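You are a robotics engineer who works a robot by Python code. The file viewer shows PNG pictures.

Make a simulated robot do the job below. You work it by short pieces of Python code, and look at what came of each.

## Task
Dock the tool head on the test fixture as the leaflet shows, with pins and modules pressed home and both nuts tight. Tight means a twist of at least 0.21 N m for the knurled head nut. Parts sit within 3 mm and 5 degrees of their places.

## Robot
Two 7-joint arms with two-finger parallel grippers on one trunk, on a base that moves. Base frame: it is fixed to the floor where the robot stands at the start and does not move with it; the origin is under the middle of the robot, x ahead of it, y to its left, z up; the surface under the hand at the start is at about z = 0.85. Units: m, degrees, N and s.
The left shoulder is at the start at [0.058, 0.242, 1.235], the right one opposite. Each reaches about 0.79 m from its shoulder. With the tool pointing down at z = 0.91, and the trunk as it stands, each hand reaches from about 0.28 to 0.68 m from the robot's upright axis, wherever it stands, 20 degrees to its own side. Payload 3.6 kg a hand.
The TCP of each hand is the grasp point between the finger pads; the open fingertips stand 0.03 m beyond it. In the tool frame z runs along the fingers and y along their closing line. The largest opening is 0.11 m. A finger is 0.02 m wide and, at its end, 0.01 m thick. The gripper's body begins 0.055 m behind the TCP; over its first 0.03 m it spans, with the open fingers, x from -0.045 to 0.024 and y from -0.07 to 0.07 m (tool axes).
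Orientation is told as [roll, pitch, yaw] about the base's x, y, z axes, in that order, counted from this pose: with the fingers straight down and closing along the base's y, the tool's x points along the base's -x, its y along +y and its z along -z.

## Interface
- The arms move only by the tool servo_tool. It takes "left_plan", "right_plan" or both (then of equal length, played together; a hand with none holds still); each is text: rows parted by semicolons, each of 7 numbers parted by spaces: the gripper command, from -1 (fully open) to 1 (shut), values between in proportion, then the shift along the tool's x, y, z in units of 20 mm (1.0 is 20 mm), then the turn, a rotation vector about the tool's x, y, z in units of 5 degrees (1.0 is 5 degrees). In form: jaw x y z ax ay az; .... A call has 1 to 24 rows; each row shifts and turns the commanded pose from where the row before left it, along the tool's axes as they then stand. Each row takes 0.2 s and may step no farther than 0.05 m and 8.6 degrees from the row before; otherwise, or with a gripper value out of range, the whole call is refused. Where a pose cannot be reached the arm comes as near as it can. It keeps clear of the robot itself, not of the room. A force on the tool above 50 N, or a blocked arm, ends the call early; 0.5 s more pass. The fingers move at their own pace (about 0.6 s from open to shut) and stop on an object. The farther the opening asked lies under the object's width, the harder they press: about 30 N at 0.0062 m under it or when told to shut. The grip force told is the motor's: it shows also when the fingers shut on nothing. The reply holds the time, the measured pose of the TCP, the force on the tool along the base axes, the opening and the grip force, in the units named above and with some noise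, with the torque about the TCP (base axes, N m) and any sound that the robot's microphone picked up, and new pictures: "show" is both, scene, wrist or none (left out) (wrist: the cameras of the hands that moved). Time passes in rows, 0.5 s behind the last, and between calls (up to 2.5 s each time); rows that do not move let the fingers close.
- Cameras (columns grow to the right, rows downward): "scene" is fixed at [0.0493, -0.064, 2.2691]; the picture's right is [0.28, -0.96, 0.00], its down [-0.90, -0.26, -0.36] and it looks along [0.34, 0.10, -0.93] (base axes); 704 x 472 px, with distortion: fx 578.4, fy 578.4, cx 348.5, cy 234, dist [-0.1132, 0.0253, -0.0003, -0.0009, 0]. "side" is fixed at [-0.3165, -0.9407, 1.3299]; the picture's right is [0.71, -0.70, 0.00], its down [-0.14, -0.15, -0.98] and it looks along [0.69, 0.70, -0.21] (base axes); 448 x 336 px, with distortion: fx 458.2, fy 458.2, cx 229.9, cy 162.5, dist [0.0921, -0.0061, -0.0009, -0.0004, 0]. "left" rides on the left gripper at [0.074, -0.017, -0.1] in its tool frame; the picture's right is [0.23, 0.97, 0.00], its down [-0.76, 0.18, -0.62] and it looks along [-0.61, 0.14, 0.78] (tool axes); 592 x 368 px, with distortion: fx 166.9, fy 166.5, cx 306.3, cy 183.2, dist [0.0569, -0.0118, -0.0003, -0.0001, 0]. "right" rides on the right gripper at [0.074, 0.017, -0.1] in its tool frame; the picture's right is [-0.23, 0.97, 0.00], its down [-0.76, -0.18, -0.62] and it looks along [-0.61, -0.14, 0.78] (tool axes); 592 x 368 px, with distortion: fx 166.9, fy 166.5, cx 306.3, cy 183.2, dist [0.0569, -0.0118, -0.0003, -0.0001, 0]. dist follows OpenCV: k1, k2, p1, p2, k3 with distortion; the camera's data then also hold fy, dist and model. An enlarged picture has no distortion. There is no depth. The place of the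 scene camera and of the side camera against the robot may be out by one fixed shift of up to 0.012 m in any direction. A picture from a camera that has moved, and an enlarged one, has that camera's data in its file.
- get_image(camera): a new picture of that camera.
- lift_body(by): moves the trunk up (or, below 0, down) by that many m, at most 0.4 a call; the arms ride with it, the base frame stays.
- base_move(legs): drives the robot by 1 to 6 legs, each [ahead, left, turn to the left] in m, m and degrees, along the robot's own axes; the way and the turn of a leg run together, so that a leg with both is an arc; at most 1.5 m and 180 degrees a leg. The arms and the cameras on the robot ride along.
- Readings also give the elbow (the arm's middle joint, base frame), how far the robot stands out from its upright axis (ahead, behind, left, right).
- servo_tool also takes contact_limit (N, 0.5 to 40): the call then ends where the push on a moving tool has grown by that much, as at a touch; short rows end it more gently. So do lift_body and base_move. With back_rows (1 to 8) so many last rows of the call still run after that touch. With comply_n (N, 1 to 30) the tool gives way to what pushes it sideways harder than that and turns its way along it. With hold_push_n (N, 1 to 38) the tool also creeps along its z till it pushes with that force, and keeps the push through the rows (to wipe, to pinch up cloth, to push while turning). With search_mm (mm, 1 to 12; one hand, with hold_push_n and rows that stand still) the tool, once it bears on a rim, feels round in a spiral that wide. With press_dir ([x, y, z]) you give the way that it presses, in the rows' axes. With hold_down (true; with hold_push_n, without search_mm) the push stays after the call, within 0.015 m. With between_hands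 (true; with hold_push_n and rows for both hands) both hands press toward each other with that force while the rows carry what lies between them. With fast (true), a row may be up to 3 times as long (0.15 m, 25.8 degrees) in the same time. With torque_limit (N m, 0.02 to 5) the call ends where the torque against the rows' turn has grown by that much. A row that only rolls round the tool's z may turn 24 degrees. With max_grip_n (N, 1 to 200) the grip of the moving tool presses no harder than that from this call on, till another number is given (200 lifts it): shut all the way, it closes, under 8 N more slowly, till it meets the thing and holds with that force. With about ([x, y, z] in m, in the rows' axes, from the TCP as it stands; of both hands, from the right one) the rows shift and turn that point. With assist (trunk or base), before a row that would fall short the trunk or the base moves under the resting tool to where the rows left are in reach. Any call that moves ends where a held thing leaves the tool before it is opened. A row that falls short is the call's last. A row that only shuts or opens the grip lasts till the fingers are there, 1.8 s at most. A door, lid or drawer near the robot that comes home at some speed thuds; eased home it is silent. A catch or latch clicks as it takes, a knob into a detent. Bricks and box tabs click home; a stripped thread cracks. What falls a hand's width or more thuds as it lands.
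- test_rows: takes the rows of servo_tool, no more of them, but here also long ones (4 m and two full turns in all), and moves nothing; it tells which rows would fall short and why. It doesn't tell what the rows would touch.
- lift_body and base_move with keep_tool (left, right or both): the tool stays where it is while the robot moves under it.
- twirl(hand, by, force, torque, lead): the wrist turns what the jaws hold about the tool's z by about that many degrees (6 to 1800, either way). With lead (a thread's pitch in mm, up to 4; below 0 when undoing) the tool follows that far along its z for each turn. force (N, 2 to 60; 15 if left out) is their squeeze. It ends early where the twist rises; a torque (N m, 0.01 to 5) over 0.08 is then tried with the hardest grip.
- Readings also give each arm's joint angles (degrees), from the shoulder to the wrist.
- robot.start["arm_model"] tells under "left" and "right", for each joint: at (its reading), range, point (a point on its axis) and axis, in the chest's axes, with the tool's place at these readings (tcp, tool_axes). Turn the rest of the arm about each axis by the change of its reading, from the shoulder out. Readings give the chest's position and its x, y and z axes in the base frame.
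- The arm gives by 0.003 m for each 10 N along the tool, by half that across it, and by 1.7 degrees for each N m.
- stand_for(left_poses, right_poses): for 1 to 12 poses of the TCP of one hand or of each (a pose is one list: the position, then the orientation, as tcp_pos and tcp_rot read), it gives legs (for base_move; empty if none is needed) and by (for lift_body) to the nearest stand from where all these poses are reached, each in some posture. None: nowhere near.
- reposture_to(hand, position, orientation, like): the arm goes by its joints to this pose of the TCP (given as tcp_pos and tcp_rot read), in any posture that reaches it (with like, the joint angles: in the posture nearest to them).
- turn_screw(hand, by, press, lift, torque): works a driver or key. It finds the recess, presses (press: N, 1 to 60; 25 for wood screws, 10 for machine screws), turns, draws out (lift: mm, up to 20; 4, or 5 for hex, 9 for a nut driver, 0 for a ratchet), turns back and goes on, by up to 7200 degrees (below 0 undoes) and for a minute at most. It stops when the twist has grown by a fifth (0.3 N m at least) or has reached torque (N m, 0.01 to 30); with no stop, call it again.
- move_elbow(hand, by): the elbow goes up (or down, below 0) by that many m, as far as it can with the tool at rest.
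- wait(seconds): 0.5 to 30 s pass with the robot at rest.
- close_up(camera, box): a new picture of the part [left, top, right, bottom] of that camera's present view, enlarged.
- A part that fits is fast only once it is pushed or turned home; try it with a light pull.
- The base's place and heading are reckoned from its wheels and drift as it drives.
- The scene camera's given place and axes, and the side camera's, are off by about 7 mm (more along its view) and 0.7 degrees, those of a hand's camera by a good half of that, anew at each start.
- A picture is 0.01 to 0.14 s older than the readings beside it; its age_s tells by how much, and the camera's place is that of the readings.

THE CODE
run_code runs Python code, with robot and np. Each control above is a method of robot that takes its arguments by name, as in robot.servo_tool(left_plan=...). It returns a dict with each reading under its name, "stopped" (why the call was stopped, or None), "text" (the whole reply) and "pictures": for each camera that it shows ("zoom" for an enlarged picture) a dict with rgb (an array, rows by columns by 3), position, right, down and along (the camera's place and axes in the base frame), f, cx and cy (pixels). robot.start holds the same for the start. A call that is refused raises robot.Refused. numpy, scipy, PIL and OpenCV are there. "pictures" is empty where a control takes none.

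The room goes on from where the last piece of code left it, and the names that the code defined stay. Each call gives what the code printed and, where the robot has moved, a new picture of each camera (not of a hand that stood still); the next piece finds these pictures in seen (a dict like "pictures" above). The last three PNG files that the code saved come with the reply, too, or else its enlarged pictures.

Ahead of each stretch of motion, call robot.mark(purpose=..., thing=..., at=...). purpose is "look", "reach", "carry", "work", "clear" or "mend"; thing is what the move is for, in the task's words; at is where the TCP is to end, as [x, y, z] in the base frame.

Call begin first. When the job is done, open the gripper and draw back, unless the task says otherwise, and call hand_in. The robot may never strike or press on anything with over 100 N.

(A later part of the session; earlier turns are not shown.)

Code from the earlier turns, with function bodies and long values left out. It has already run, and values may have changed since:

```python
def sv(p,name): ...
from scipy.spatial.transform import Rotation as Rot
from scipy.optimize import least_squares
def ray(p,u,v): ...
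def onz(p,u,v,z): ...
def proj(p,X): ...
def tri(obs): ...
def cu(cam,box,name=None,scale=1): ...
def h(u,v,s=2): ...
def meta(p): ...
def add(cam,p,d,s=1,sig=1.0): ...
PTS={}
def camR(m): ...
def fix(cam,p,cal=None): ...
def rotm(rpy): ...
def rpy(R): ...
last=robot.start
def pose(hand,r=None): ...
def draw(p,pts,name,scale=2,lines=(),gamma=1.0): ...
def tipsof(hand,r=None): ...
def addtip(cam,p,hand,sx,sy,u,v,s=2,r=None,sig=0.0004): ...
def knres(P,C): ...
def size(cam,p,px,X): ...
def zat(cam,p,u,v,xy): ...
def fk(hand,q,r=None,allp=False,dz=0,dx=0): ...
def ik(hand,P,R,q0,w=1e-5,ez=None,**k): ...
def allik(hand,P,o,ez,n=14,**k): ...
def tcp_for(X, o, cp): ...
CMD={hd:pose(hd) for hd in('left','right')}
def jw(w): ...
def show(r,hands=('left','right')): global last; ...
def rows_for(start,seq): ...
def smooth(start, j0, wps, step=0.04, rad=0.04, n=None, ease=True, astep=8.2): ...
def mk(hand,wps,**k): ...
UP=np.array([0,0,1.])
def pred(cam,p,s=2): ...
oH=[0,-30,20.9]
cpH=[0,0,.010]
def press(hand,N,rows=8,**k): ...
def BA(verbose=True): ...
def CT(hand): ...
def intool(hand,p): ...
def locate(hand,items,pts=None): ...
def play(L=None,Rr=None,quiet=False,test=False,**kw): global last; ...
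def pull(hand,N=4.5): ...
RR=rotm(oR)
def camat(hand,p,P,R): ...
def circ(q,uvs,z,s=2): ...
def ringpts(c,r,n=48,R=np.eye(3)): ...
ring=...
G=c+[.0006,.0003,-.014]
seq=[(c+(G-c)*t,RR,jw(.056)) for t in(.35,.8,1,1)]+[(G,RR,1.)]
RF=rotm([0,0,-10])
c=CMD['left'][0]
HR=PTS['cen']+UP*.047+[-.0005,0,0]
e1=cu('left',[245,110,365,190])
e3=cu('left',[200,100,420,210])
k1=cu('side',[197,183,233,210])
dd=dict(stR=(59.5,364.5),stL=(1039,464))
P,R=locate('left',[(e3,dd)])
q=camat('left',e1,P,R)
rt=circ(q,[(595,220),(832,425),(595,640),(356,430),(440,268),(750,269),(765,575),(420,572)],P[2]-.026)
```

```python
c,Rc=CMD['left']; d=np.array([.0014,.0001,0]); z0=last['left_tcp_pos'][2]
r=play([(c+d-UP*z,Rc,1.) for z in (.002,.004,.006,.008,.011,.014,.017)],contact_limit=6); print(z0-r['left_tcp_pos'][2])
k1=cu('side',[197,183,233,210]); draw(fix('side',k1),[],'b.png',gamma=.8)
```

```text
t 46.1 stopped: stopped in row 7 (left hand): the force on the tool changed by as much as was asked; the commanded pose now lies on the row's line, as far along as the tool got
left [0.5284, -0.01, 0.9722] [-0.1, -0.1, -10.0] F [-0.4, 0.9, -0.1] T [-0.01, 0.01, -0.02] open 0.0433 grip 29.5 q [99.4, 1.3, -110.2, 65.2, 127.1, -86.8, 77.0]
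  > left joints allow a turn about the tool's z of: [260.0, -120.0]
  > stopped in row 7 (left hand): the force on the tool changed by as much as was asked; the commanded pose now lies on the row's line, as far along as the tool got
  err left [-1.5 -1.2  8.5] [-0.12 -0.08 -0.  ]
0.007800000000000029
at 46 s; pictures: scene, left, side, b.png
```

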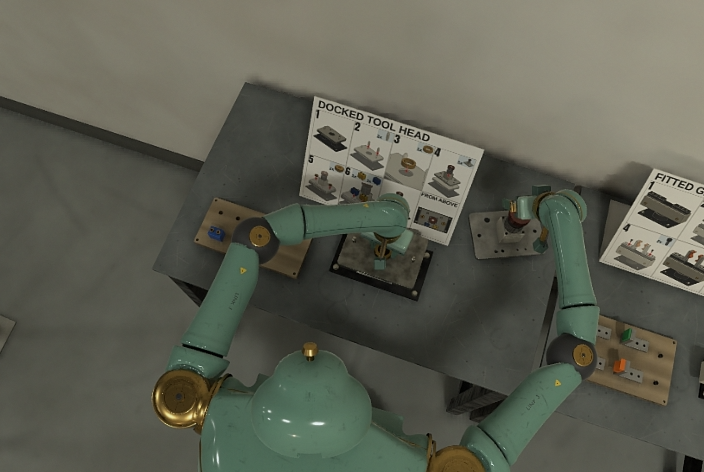

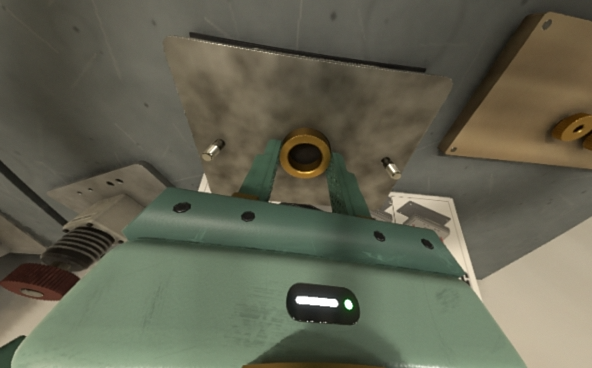

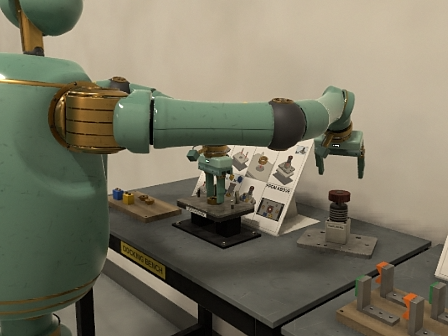

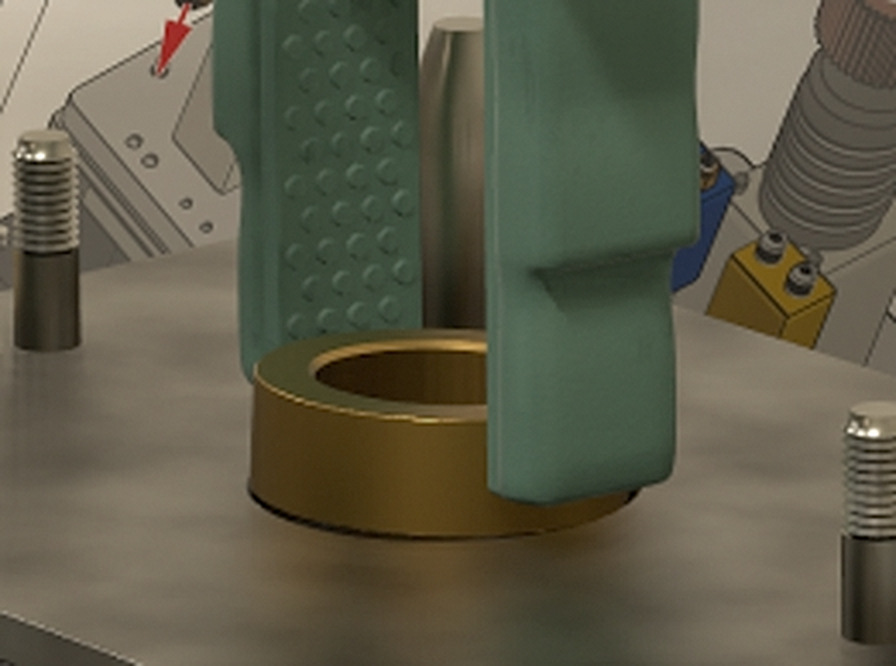

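```python
e1=cu('left',[245,110,365,190]); 
e3=cu('left',[200,100,420,210]); draw(fix('left',e3),[],'c.png',gamma=.7); pred('left',e3)
draw(intool('left',e1),[],'a.png',gamma=.6,lines=[ringpts(R.T@(rt-P),.022)])
```

```text
459 {'boNL': (1116.5, 5.8), 'cen': (566.1, 359.3), 'hL': (778.5, 569.5), 'hR': (296.2, 526.2), 'stL': (1054.6, 492.2), 'stR': (32.5, 391.4), 'lBR': (22.4, 474.0), 'boFR': (136.5, 368.0)}
at 46 s; pictures: c.png, a.png
```

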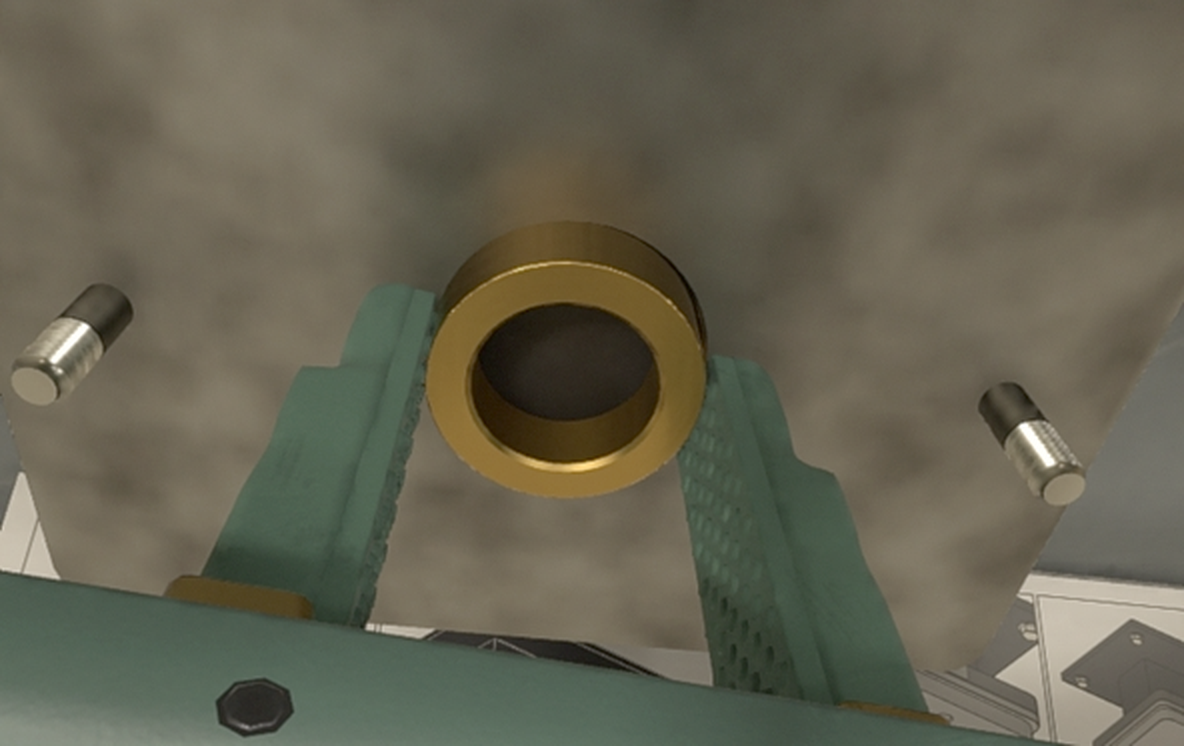

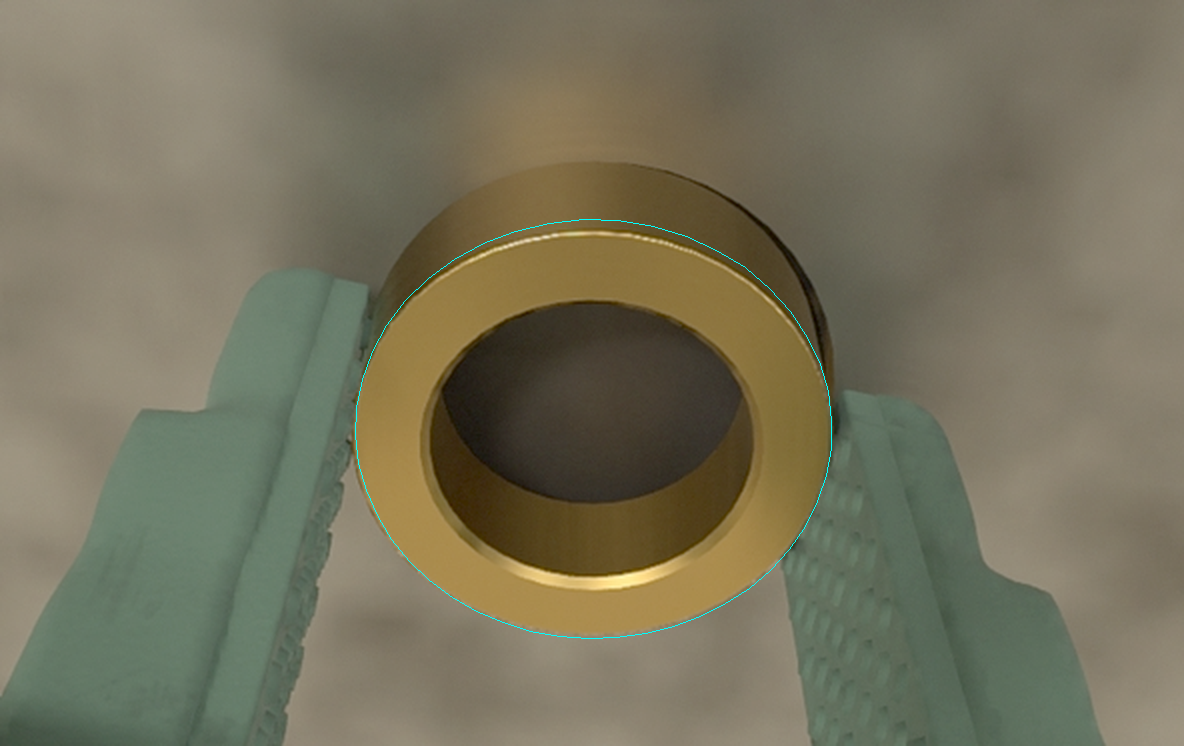

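```python
q=intool('left',e1); rt_t=R.T@(rt-P)
uvs=[(595,232),(832,430),(595,636),(353,432),(450,270),(750,280),(420,572),(765,573)]
def f(x):
    n=np.array([np.sin(x[2]),0,np.cos(x[2])]); c0=np.array([x[0],x[1],rt_t[2]]); e=[]
    for u,v in uvs:
        o,d=ray(q,*h(u,v)); X=o+d*((c0-o)@n)/(d@n); e.append(np.linalg.norm(X-c0)-.022)
    return np.array(e)*1000
s=least_squares(f,[0,0,0.]); print(s.x[:2]*1000,np.degrees(s.x[2]),s.fun.round(2),rt_t)
P,R=locate('left',[(e3,dict(stR=(34.5,386),stL=(1063.5,489)))])
ctop=P+R@np.r_[s.x[:2],rt_t[2]]; dxy=(PTS['cen']-ctop)*[1,1,0]; print(dxy*1000)
c,Rc=CMD['left']; Rn=Rc@Rot.from_rotvec([0,-s.x[2],0]).as_matrix(); print(rpy(Rn))
piv=np.r_[s.x[:2],rt_t[2]]; cn=c+Rc@piv-Rn@piv+dxy
z0=last['left_tcp_pos'][2]
r=play([(cn+UP*.0005,Rn,1.),(cn-UP*.001,Rn,1.)]+[(cn-UP*z,Rn,1.) for z in (.003,.005,.007,.009)],contact_limit=7); print(z0-r['left_tcp_pos'][2])
k1=cu('side',[197,183,233,210]); draw(fix('side',k1),[],'b.png',gamma=.8)
```

```text
[-0.2154  0.3592] 2.8882683258682187 [-0.15  0.16  0.02  0.15 -0.04  0.18  0.07 -0.1 ] [0.0003 0.0004 0.026 ]
located [ 0.529  -0.0099  0.9716] [-0.16 -0.11 -9.91] vs reading [ 0.6  0.1 -0.6] vs cmd [ 0.6  0.1 -0.7] res [ 0.   0.4 -0.  -0.4]
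[-0.2763  0.7561 -0.    ]
[ -0.      -2.8883 -10.    ]
t 48.0 stopped: stopped in row 6 (left hand): the force on the tool changed by as much as was asked; the commanded pose now lies on the row's line, as far along as the tool got
left [0.5302, -0.0082, 0.9688] [0.1, -3.2, -10.0] F [2.7, -1.7, -1.2] T [-0.06, -0.06, 0.01] open 0.0433 grip 29.2 q [99.9, 2.6, -110.8, 69.1, 122.6, -83.5, 78.9]
  > left joints allow a turn about the tool's z of: [260.0, -110.0]
  > stopped in row 6 (left hand): the force on the tool changed by as much as was asked; the commanded pose now lies on the row's line, as far along as the tool got
  err left [3.4 0.8 5.6] [ 0.04 -0.32  0.01]
0.0033999999999999586
at 48 s; pictures: scene, left, side, b.png
```

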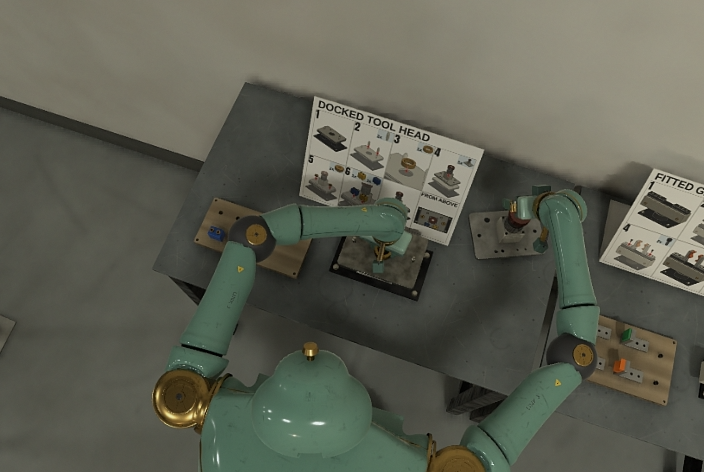

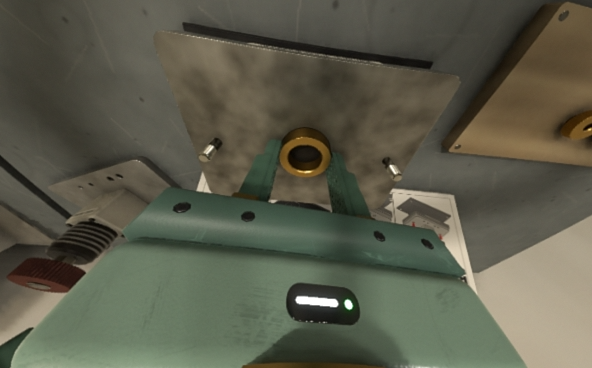

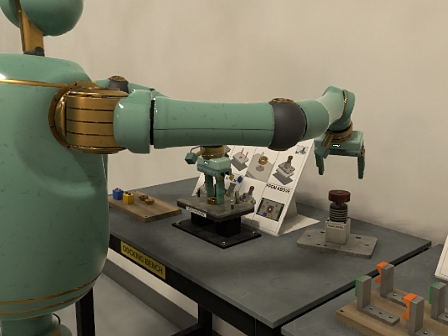

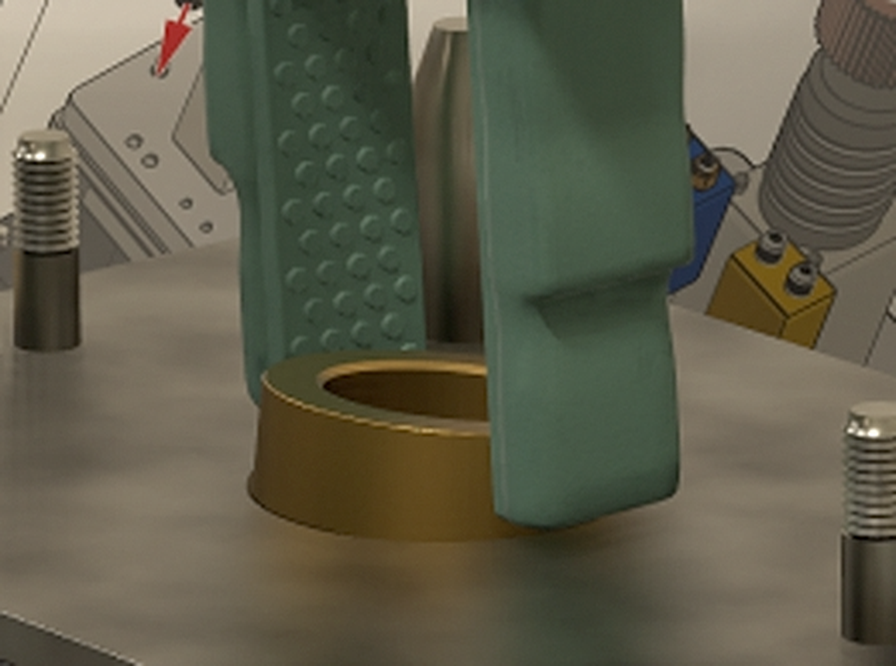

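```python
e1=cu('left',[265,115,345,185]); 
e3=cu('left',[195,100,420,210]); draw(fix('left',e3),[],'c.png',gamma=.7); pred('left',e3)
draw(fix('left',e1),[],'a.png',gamma=.6)
k2=cu('side',[204,195,222,208]); draw(fix('side',k2),[],'b.png',gamma=.6,lines=[ringpts(PTS['cen'],.0223)])
```

```text
449 {'cen': (576.8, 348.2), 'hL': (788.5, 553.9), 'hR': (309.3, 509.7), 'stL': (1066.0, 488.6), 'stR': (38.6, 385.9), 'lBR': (42.9, 445.2), 'boFR': (151.9, 342.6)}
at 48 s; pictures: c.png, a.png, b.png
```

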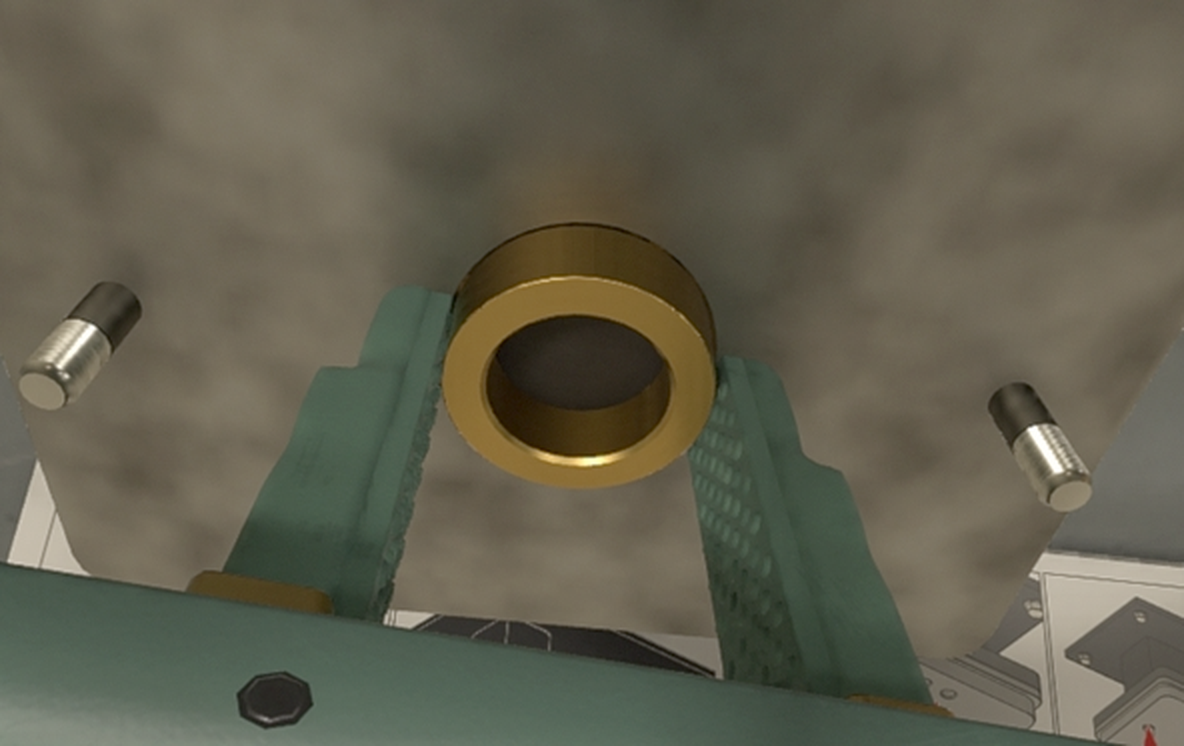

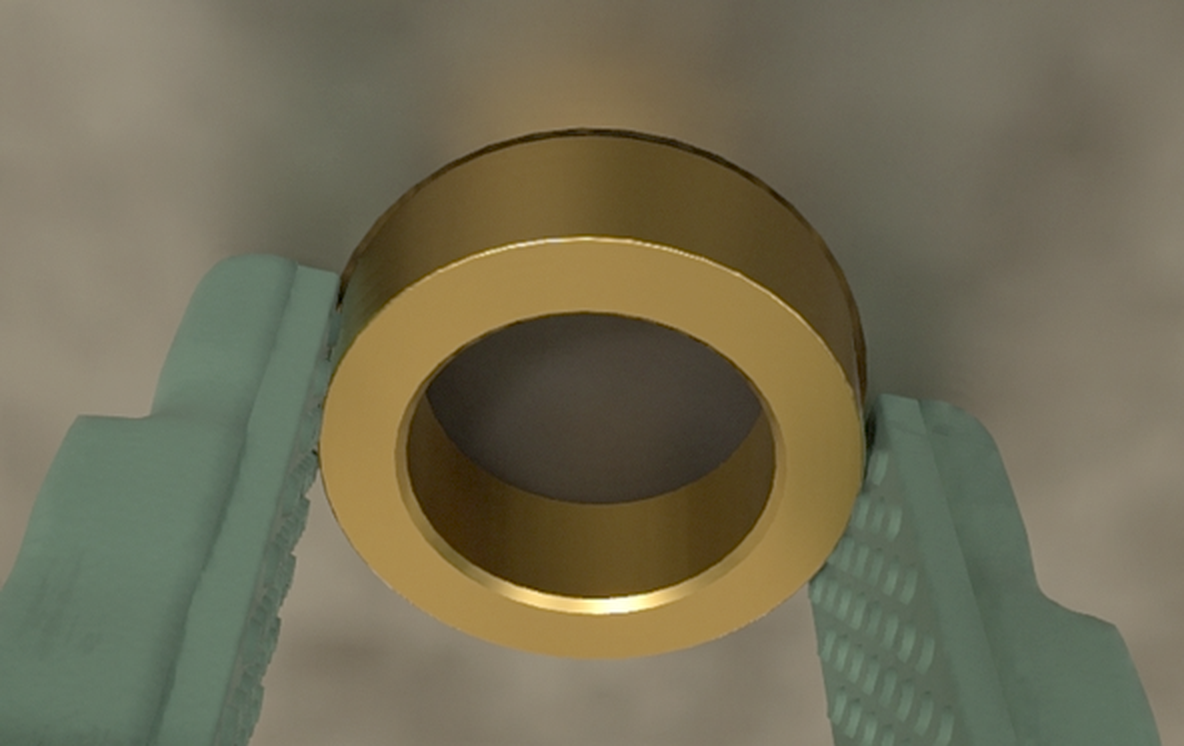

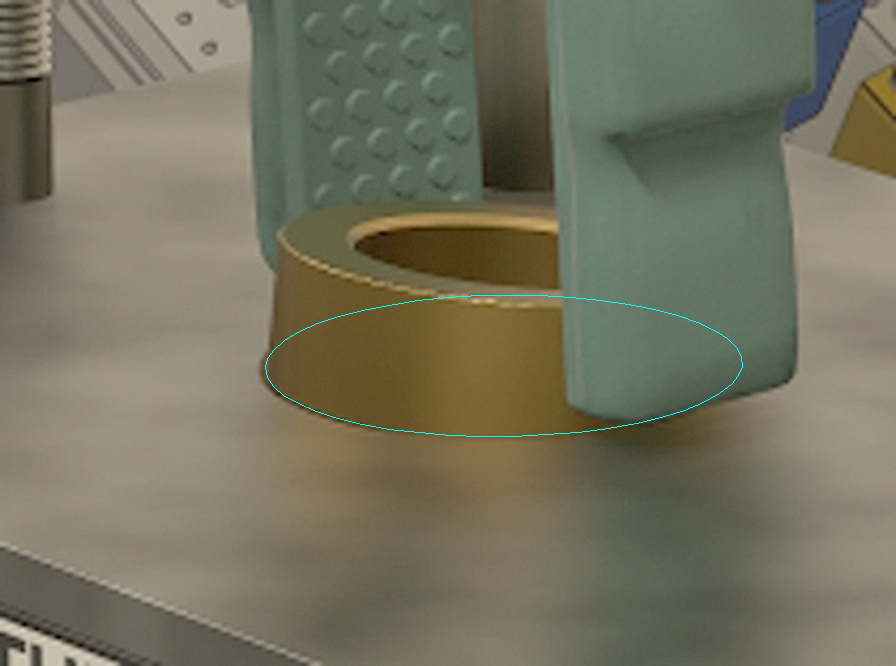

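```python
robot.mark(purpose='work',thing='ring',at=list(map(float,HR-UP*.014)))
c=CMD['left'][0]; CMD['left']=(c,Rn); d=np.array([.0022,-.0006,0])
r=play([(c+d,Rn,1.)]*3)
k2=cu('side',[204,195,222,208]); draw(fix('side',k2),[],'b.png',gamma=.6)
```

```text
t 48.6 stopped: None
left [0.5303, -0.0083, 0.9688] [0.1, -2.9, -10.1] F [-0.4, 0.2, -1.8] T [-0.01, 0.0, 0.0] open 0.0433 grip 30.1 q [99.8, 2.4, -110.8, 68.7, 122.8, -83.7, 78.9]
  > left_mean force: [0.68, -0.31, -0.58]
  > right_mean force: [-0.02, -0.21, -0.04]
  > left joints allow a turn about the tool's z of: [260.0, -110.0]
  err left [-2.1  0.5 -0.6] [ 0.1  -0.03 -0.09]
at 49 s; pictures: scene, side, b.png
```

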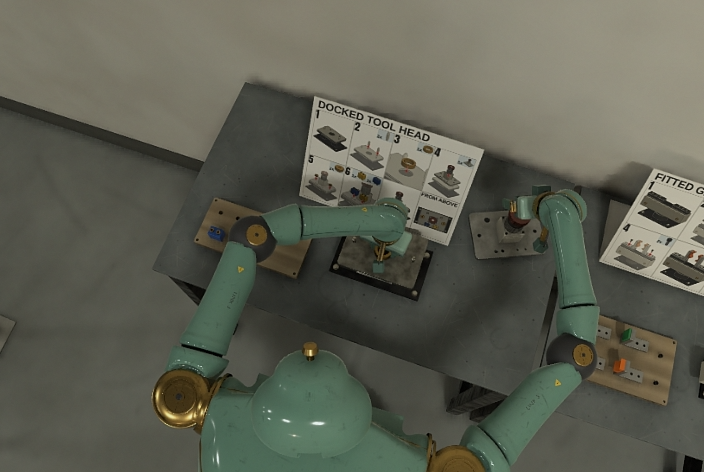

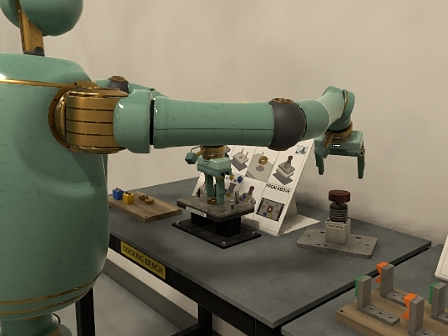

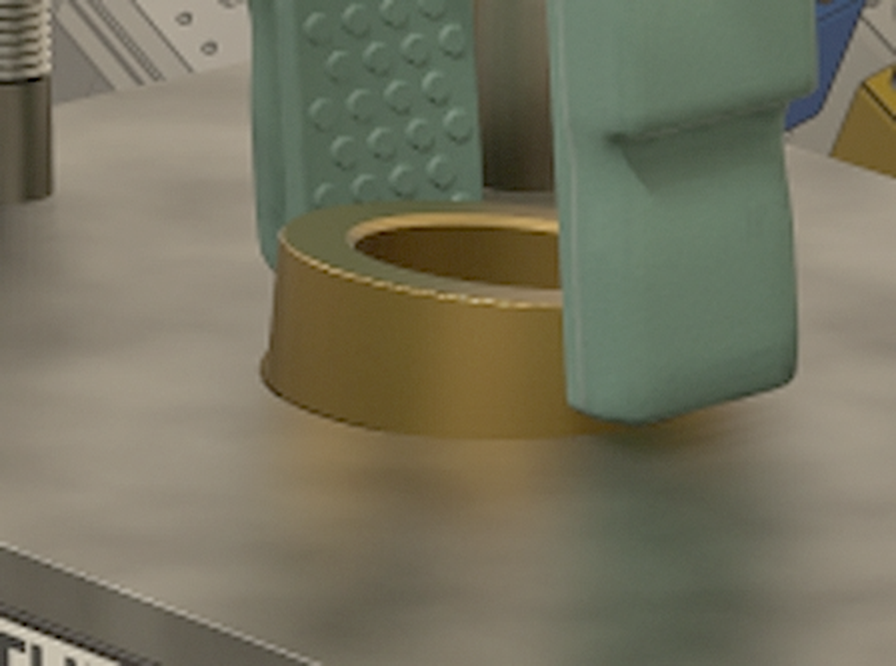

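```python
c,Rc=CMD['left']; fw=np.array([np.cos(np.radians(10)),-np.sin(np.radians(10)),0])
Rm=rotm([0,-5.4,-10]); piv=np.array([.022,0,.036]); cn=c+Rc@piv-Rm@piv
z0=last['left_tcp_pos'][2]
seq=[(cn+fw*.002,Rm,1.),(cn+fw*.003,Rm,1.)]+[(cn+fw*x-UP*z,Rm,1.) for x,z in ((.003,.002),(.0026,.004),(.002,.006),(.001,.008))]
r=play(seq,contact_limit=12); print(z0-r['left_tcp_pos'][2])
k2=cu('side',[204,195,222,208]); draw(fix('side',k2),[],'b.png',gamma=.6,lines=[ringpts(PTS['cen']+UP*.008,.022)])
```

```text
t 50.1 stopped: None
left [0.5274, -0.0095, 0.9674] [0.0, -5.5, -10.1] F [-2.4, 1.4, 9.7] T [0.02, 0.12, -0.04] open 0.0433 grip 29.9 q [100.0, 3.4, -111.3, 71.6, 118.9, -80.9, 80.5]
  > left joints allow a turn about the tool's z of: [260.0, -110.0]
  err left [-4.4 -0.8  5.2] [-0.02 -0.1  -0.1 ]
0.0013999999999999568
at 50 s; pictures: scene, side, b.png
```

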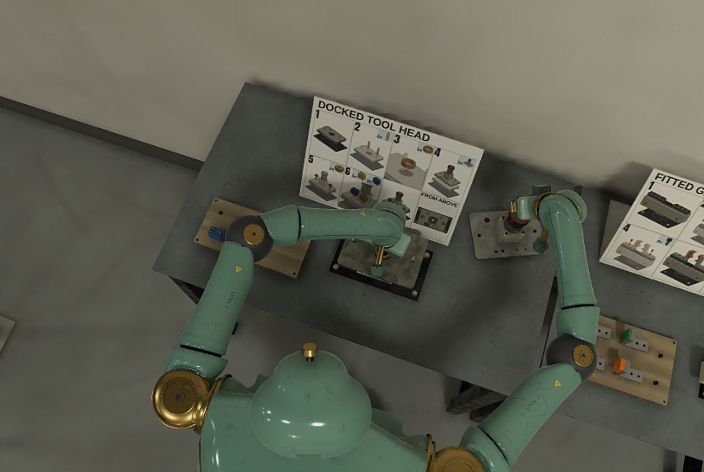

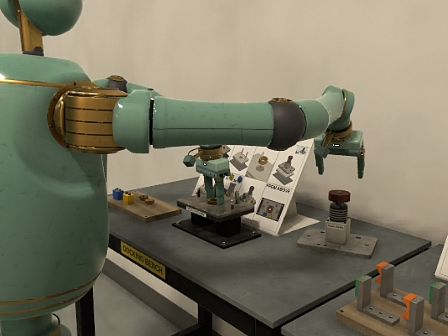

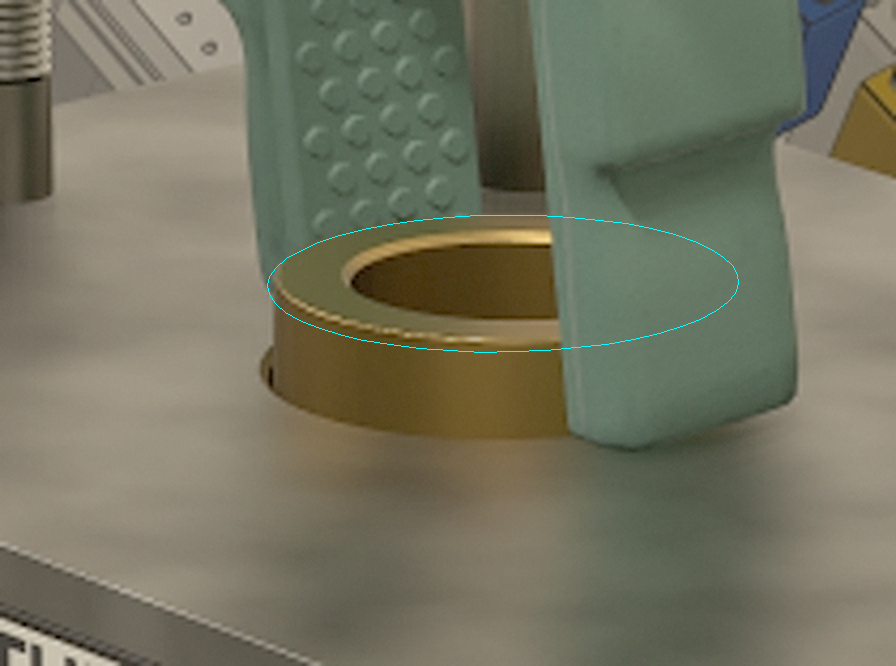

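```python
c,Rc=CMD['left']; c2_=c+UP*.0045-fw*.002
robot.mark(purpose='clear',thing='ring',at=list(map(float,c2_+UP*.07)))
play([(c2_,Rc,jw(.056)),(c2_,Rc,jw(.056))],quiet=True); print(last['left_opening'],last['left_contact_force'])
CMD['left']=(pose('left')[0],Rc); c=CMD['left'][0]
oN=[0,-28,-12]; RN=rotm(oN); cpN=np.array([.001,0,.0265])
GN=tcp_for(PTS['nut2']-UP*.005,oN,cpN)
robot.mark(purpose='reach',thing='first nut',at=list(map(float,GN)))
r=play(mk('left',[(c+UP*.075,Rc,jw(.056)),(GN+UP*.125,rotm([0,-24,-12]),jw(.042)),(GN+UP*.035,RN,jw(.042))],step=.045,rad=[.03,.05]))
k2=cu('side',[204,195,222,208]); draw(fix('side',k2),[],'b.png',gamma=.6,lines=[ringpts(PTS['cen']+UP*.008,.022)])
h1=cu('right',[205,15,355,140]); draw(fix('right',h1),[],'a.png',gamma=.8); pred('right',h1)
```

```text
0.0561 [0.5, -0.6, 1.4]
t 53.8 stopped: None
left [0.5039, 0.2962, 0.9337] [0.0, -28.0, -12.0] F [-0.7, 0.8, -0.2] T [0.01, -0.01, -0.03] open 0.0423 grip 0.0 q [95.7, 61.4, -114.9, 111.1, 70.4, -54.8, 67.9]
  > left joints allow a turn about the tool's z of: [250.0, -110.0]
  err left [ 1.9  0.  -0.2] [ 0.  0. -0.]
523 {'HcNL': (762.3, 59.3), 'HcNR': (490.9, 145.5), 'HpL': (898.3, 201.8), 'HsR': (286.6, 164.0), 'Htop': (702.3, 567.9), 'HpR': (499.8, 320.0)}
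at 54 s; pictures: scene, left, side, b.png, a.png
```

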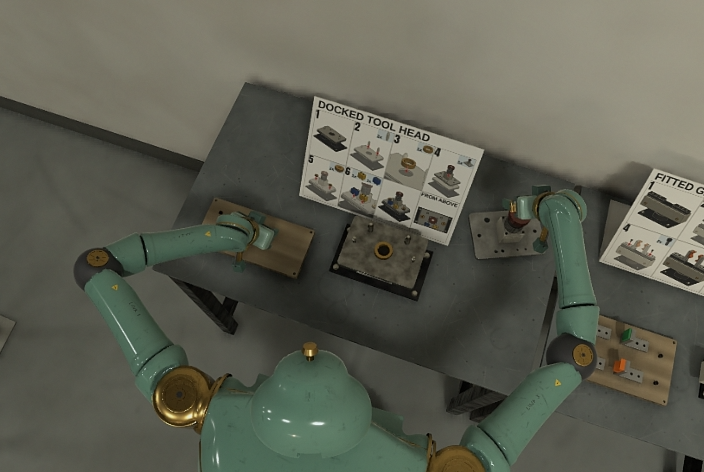

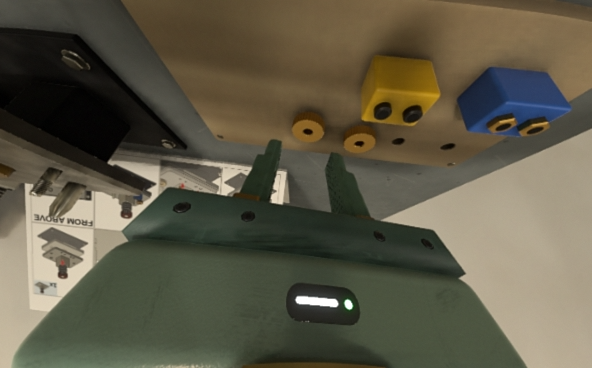

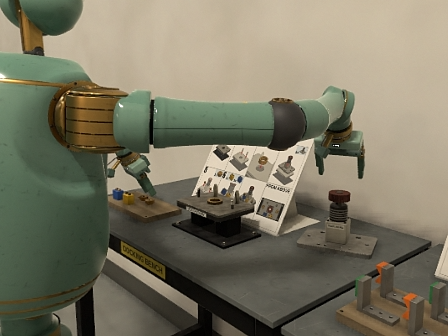

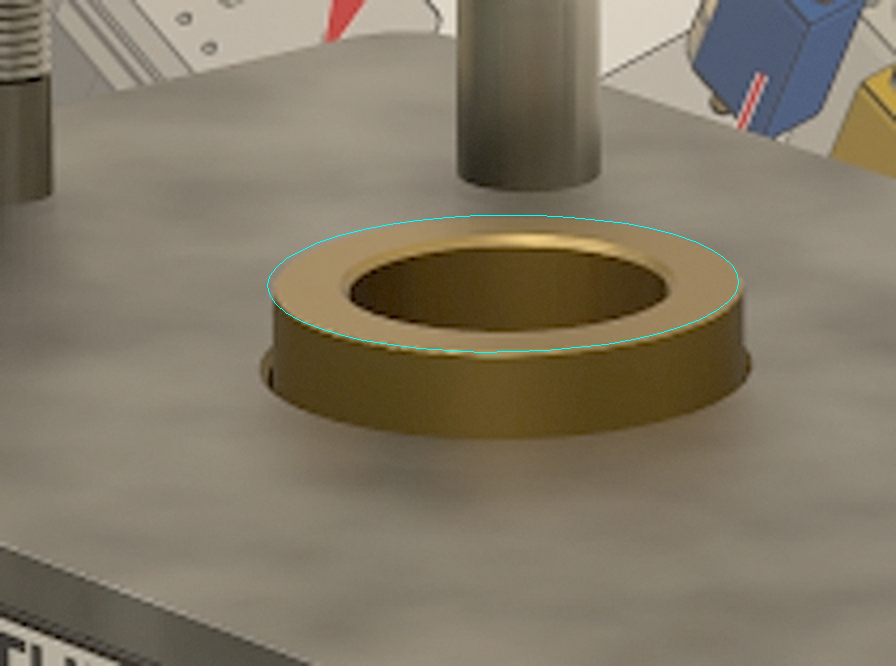

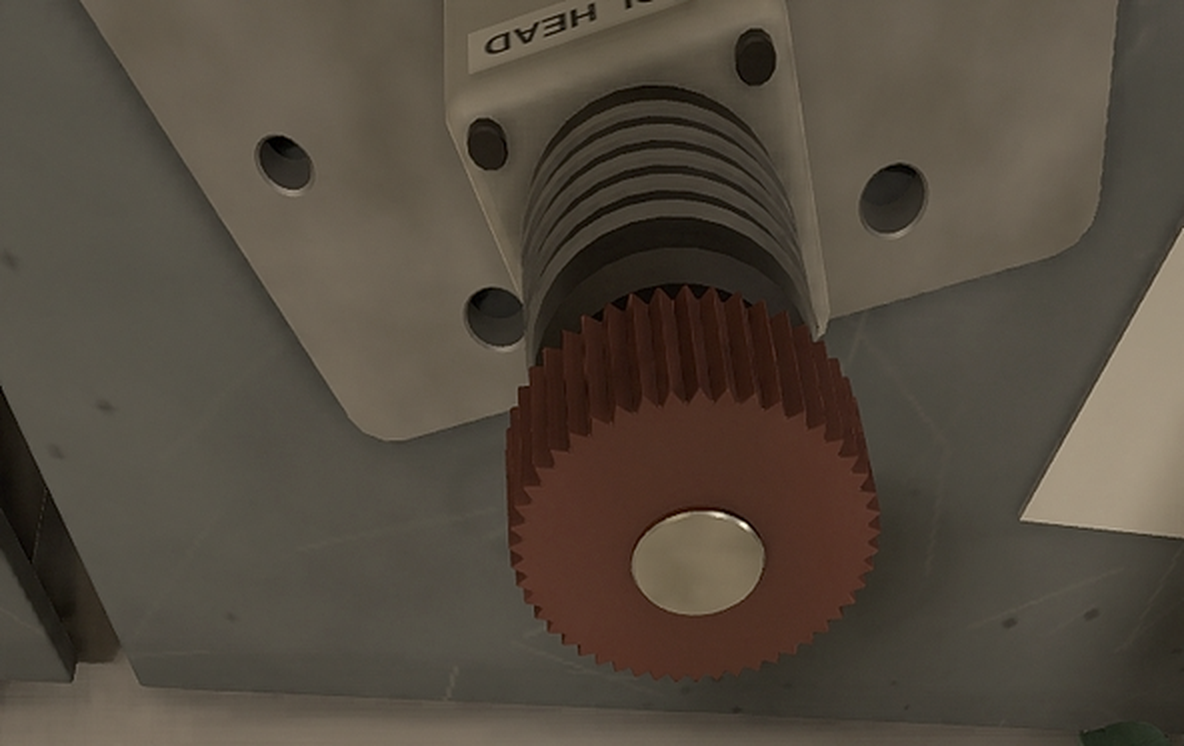

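```python
P,R=locate('right',[(h1,dict(HcNL=(756,62),HcNR=(488,148),HpL=(893.5,200.5),HsR=(284.5,165),HpR=(497.5,319),Htop=(698,564)))])
CMD['right']=(P,CMD['right'][1]); RH=CMD['right'][1]
HC=(PTS['HsL']+PTS['HsR'])/2; dH=PTS['HsL']-PTS['HsR']; yawH=np.degrees(np.arctan2(-dH[0],dH[1]))
dF=PTS['stL']-PTS['stR']; yawF=np.degrees(np.arctan2(-dF[0],dF[1])); dF=PTS['hL']-PTS['hR']; print(HC,yawH,yawF,np.degrees(np.arctan2(-dF[0],dF[1])))
Rz=lambda a:Rot.from_euler('z',a,degrees=True).as_matrix()
HM={n:Rz(yawH).T@(X-HC) for n,X in PTS.items() if n[0]=='H'}
for n in HM: print(n,(HM[n]*1000).round(1))
for n in('hL','hR','stL','stR'): print(n,(Rz(yawF).T@(PTS[n]-PTS['cen'])*1000).round(1))
GH=tcp_for([*HC[:2],.981],oH,cpH)
robot.mark(purpose='reach',thing='tool head',at=list(map(float,GH)))
seq=[(np.r_[P[:2]+(GH-P)[:2]*min(1,t*3),P[2]+(GH-P)[2]*t],RH,jw(.078)) for t in (.1,.3,.55,.78,.93,1)]
r=play(Rr=seq)
h2=cu('right',[190,0,400,210]); draw(fix('right',h2),[],'a.png',gamma=.8); pred('right',h2)
k2=cu('side',[300,165,380,235]); draw(fix('side',k2),[],'b.png',gamma=.8)
```

```text
located [ 0.6917 -0.3102  1.0653] [  0.25 -30.04  20.88] vs reading [-2.  -0.8 -0.3] vs cmd [0.3 1.6 0.6] res [ 0.  -0.4 -0.1 -0.5 -0.5  0.1  0.7 -0.  -0.   0.1 -0.1  0.7]
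[ 0.6962 -0.3101  0.8595] 20.874792720978068 -3.3246728834728447 -3.2928204625833457
HbA [-48.1  39.1   0. ]
HbB [-48.1  21.2   0. ]
HcNL [-22.2  22.1  60.5]
HcNR [-22.4 -22.   60.5]
HpL [41.9 48.1  0. ]
HsL [-0.  76.2 -0. ]
HsR [ -0.  -76.2   0. ]
Htop [ -0.4  -0.1 133.8]
HyA [-48.3 -19.1   0. ]
HyB [-48.3 -41.2   0. ]
HpR [ 42.1 -48.1   0. ]
hL [42.1 47.9 -0. ]
hR [ 42.1 -48.   -0. ]
stL [ 0.2 75.9 25.7]
stR [  0.2 -76.1  25.7]
t 55.3 stopped: None
right [0.6923, -0.3112, 0.9903] [0.3, -29.8, 20.9] F [0.2, -0.3, 0.5] T [0.0, -0.04, -0.01] open 0.0782 grip 0.0 q [83.7, 36.5, -80.5, 54.5, 100.9, -65.6, 13.5]
  > right joints allow a turn about the tool's z of: [160.0, -180.0]
  err right [0.8 0.7 0.6] [0.17 0.28 0.15]
309 {'HcNL': (679.7, 305.3), 'HcNR': (487.4, 356.1), 'HpL': (754.6, 319.0), 'HsL': (855.0, 163.5), 'HsR': (347.6, 310.2), 'Htop': (639.1, 673.5), 'HyA': (443.9, 59.9), 'HyB': (354.1, 91.1), 'HpR': (489.7, 387.9)}
at 55 s; pictures: scene, right, side, a.png, b.png
```

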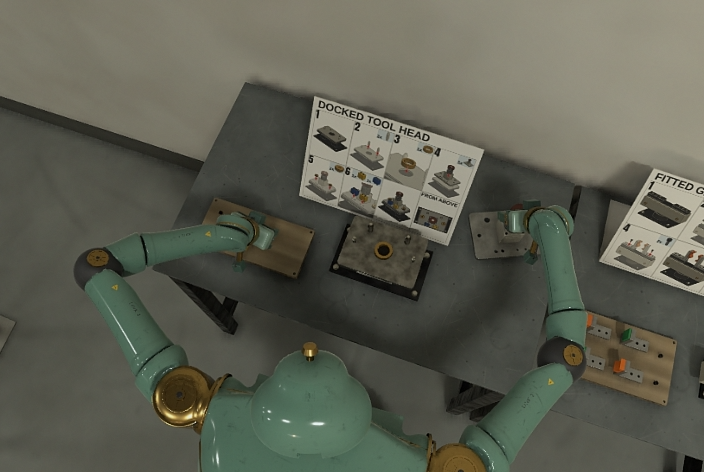

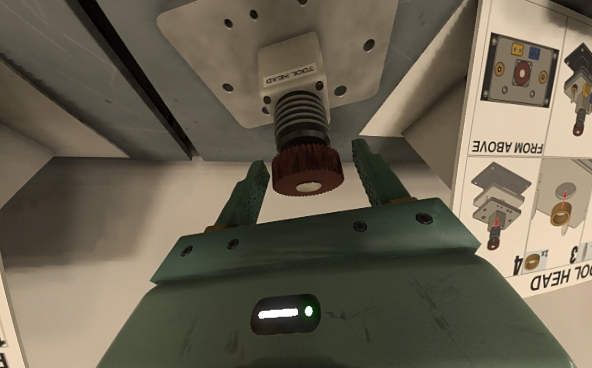

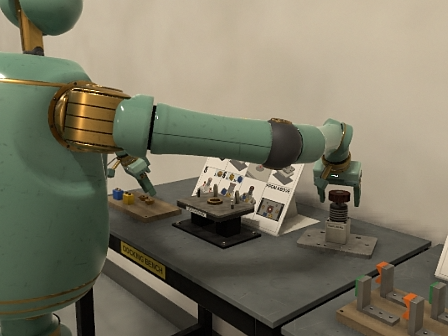

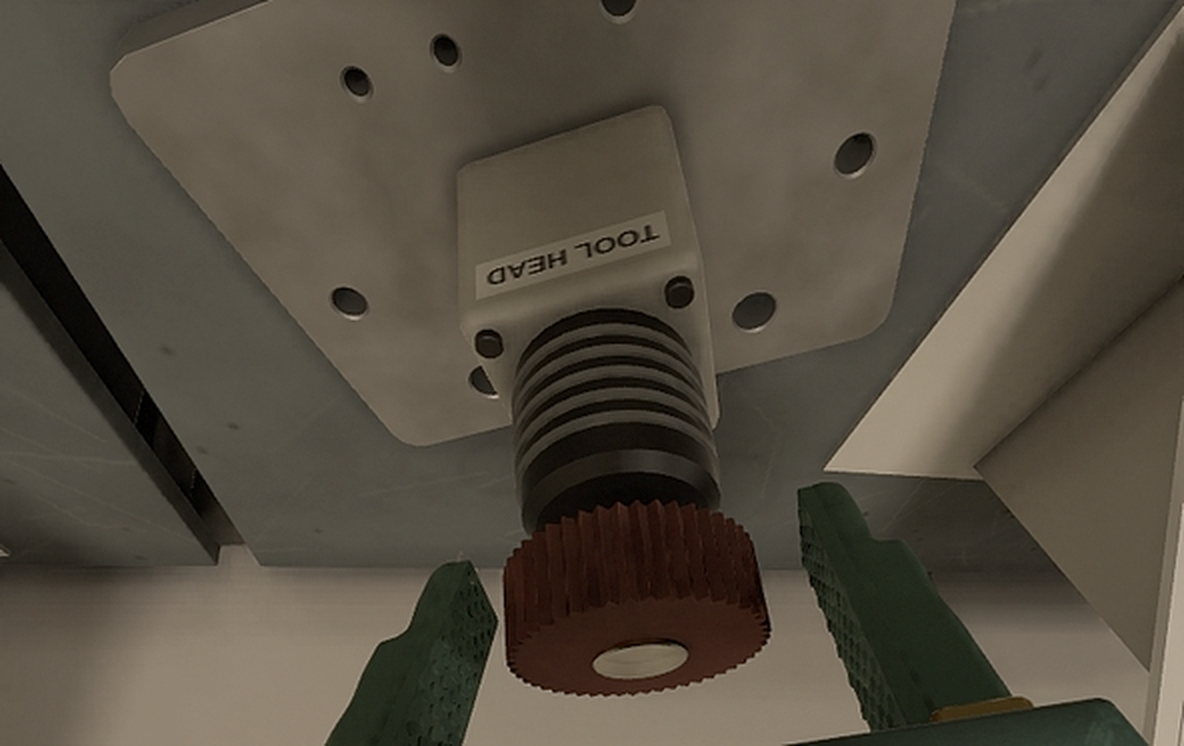

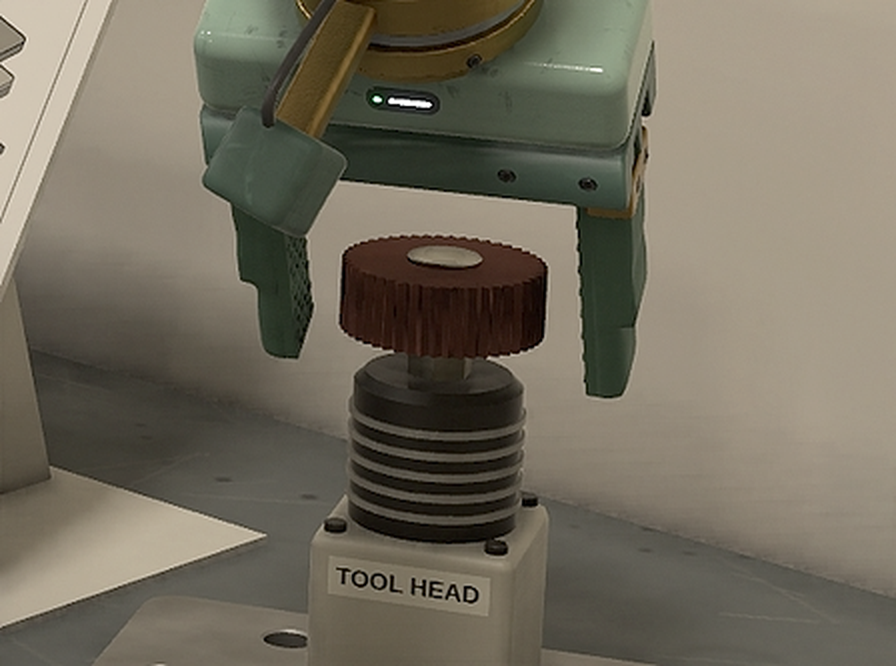

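```python
dd=dict(HcNL=(679,294),HcNR=(488.5,346),HpL=(754.5,311.5),HsL=(855,155),HsR=(349.5,302.5),Htop=(640,662),HyA=(445,52),HyB=(356.5,83.5))
P,R=locate('right',[(h2,dd)]); add('right',h2,dd,2)
print(R.T@(np.r_[HC[:2],.981]-P))
c=CMD['right'][0]
r=play(Rr=[(c,RH,1.),(c,RH,1.)])
DOCK=tcp_for(np.r_[PTS['cen'][:2],PTS['cen'][2]+.981-.848],[0,-30,yawF],cpH)
robot.mark(purpose='carry',thing='tool head',at=list(map(float,DOCK)))
r=play(Rr=[(c+UP*z+[-x,0,0],RH,1.) for z,x in((.004,0),(.011,0),(.021,.002),(.028,.004))])
h3=cu('right',[190,0,400,210]); draw(fix('right',h3),[],'a.png',gamma=.8)
```

```text
located [ 0.6917 -0.3113  0.9894] [  0.28 -29.82  20.81] vs reading [-0.6 -0.1 -0.9] vs cmd [ 0.2  0.6 -0.2] res [ 0.7  0.5  0.1  0.   0.2  0.6 -0.3  0.3 -0.2  0.6 -0.2 -0.9  0.1 -0.4
 -0.5 -0.5]
[ 0.0002 -0.0005  0.0096]
t 56.1 stopped: None
right [0.6925, -0.3113, 0.9907] [0.2, -29.9, 21.1] F [-0.4, 1.4, 0.7] T [-0.37, -0.21, -0.24] open 0.0559 grip 29.5 q [83.8, 36.6, -80.4, 54.6, 100.9, -65.8, 13.6]
  > left_mean force: [-0.17, -0.17, 0.03]
  > right_mean force: [-0.97, -0.23, 0.1]
  > right joints allow a turn about the tool's z of: [160.0, -180.0]
  err right [1.  0.6 1. ] [0.13 0.16 0.3 ]
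t 57.9 stopped: None
right [0.6878, -0.3114, 1.0162] [0.3, -29.7, 20.9] F [0.4, -0.8, -15.1] T [-0.02, 0.03, 0.03] open 0.0559 grip 29.9 q [86.2, 38.4, -80.0, 58.4, 101.8, -69.6, 17.0]
  > right joints allow a turn about the tool's z of: [160.0, -190.0]
  err right [ 0.3  0.5 -1.5] [0.14 0.37 0.15]
at 58 s; pictures: scene, right, side, a.png
```

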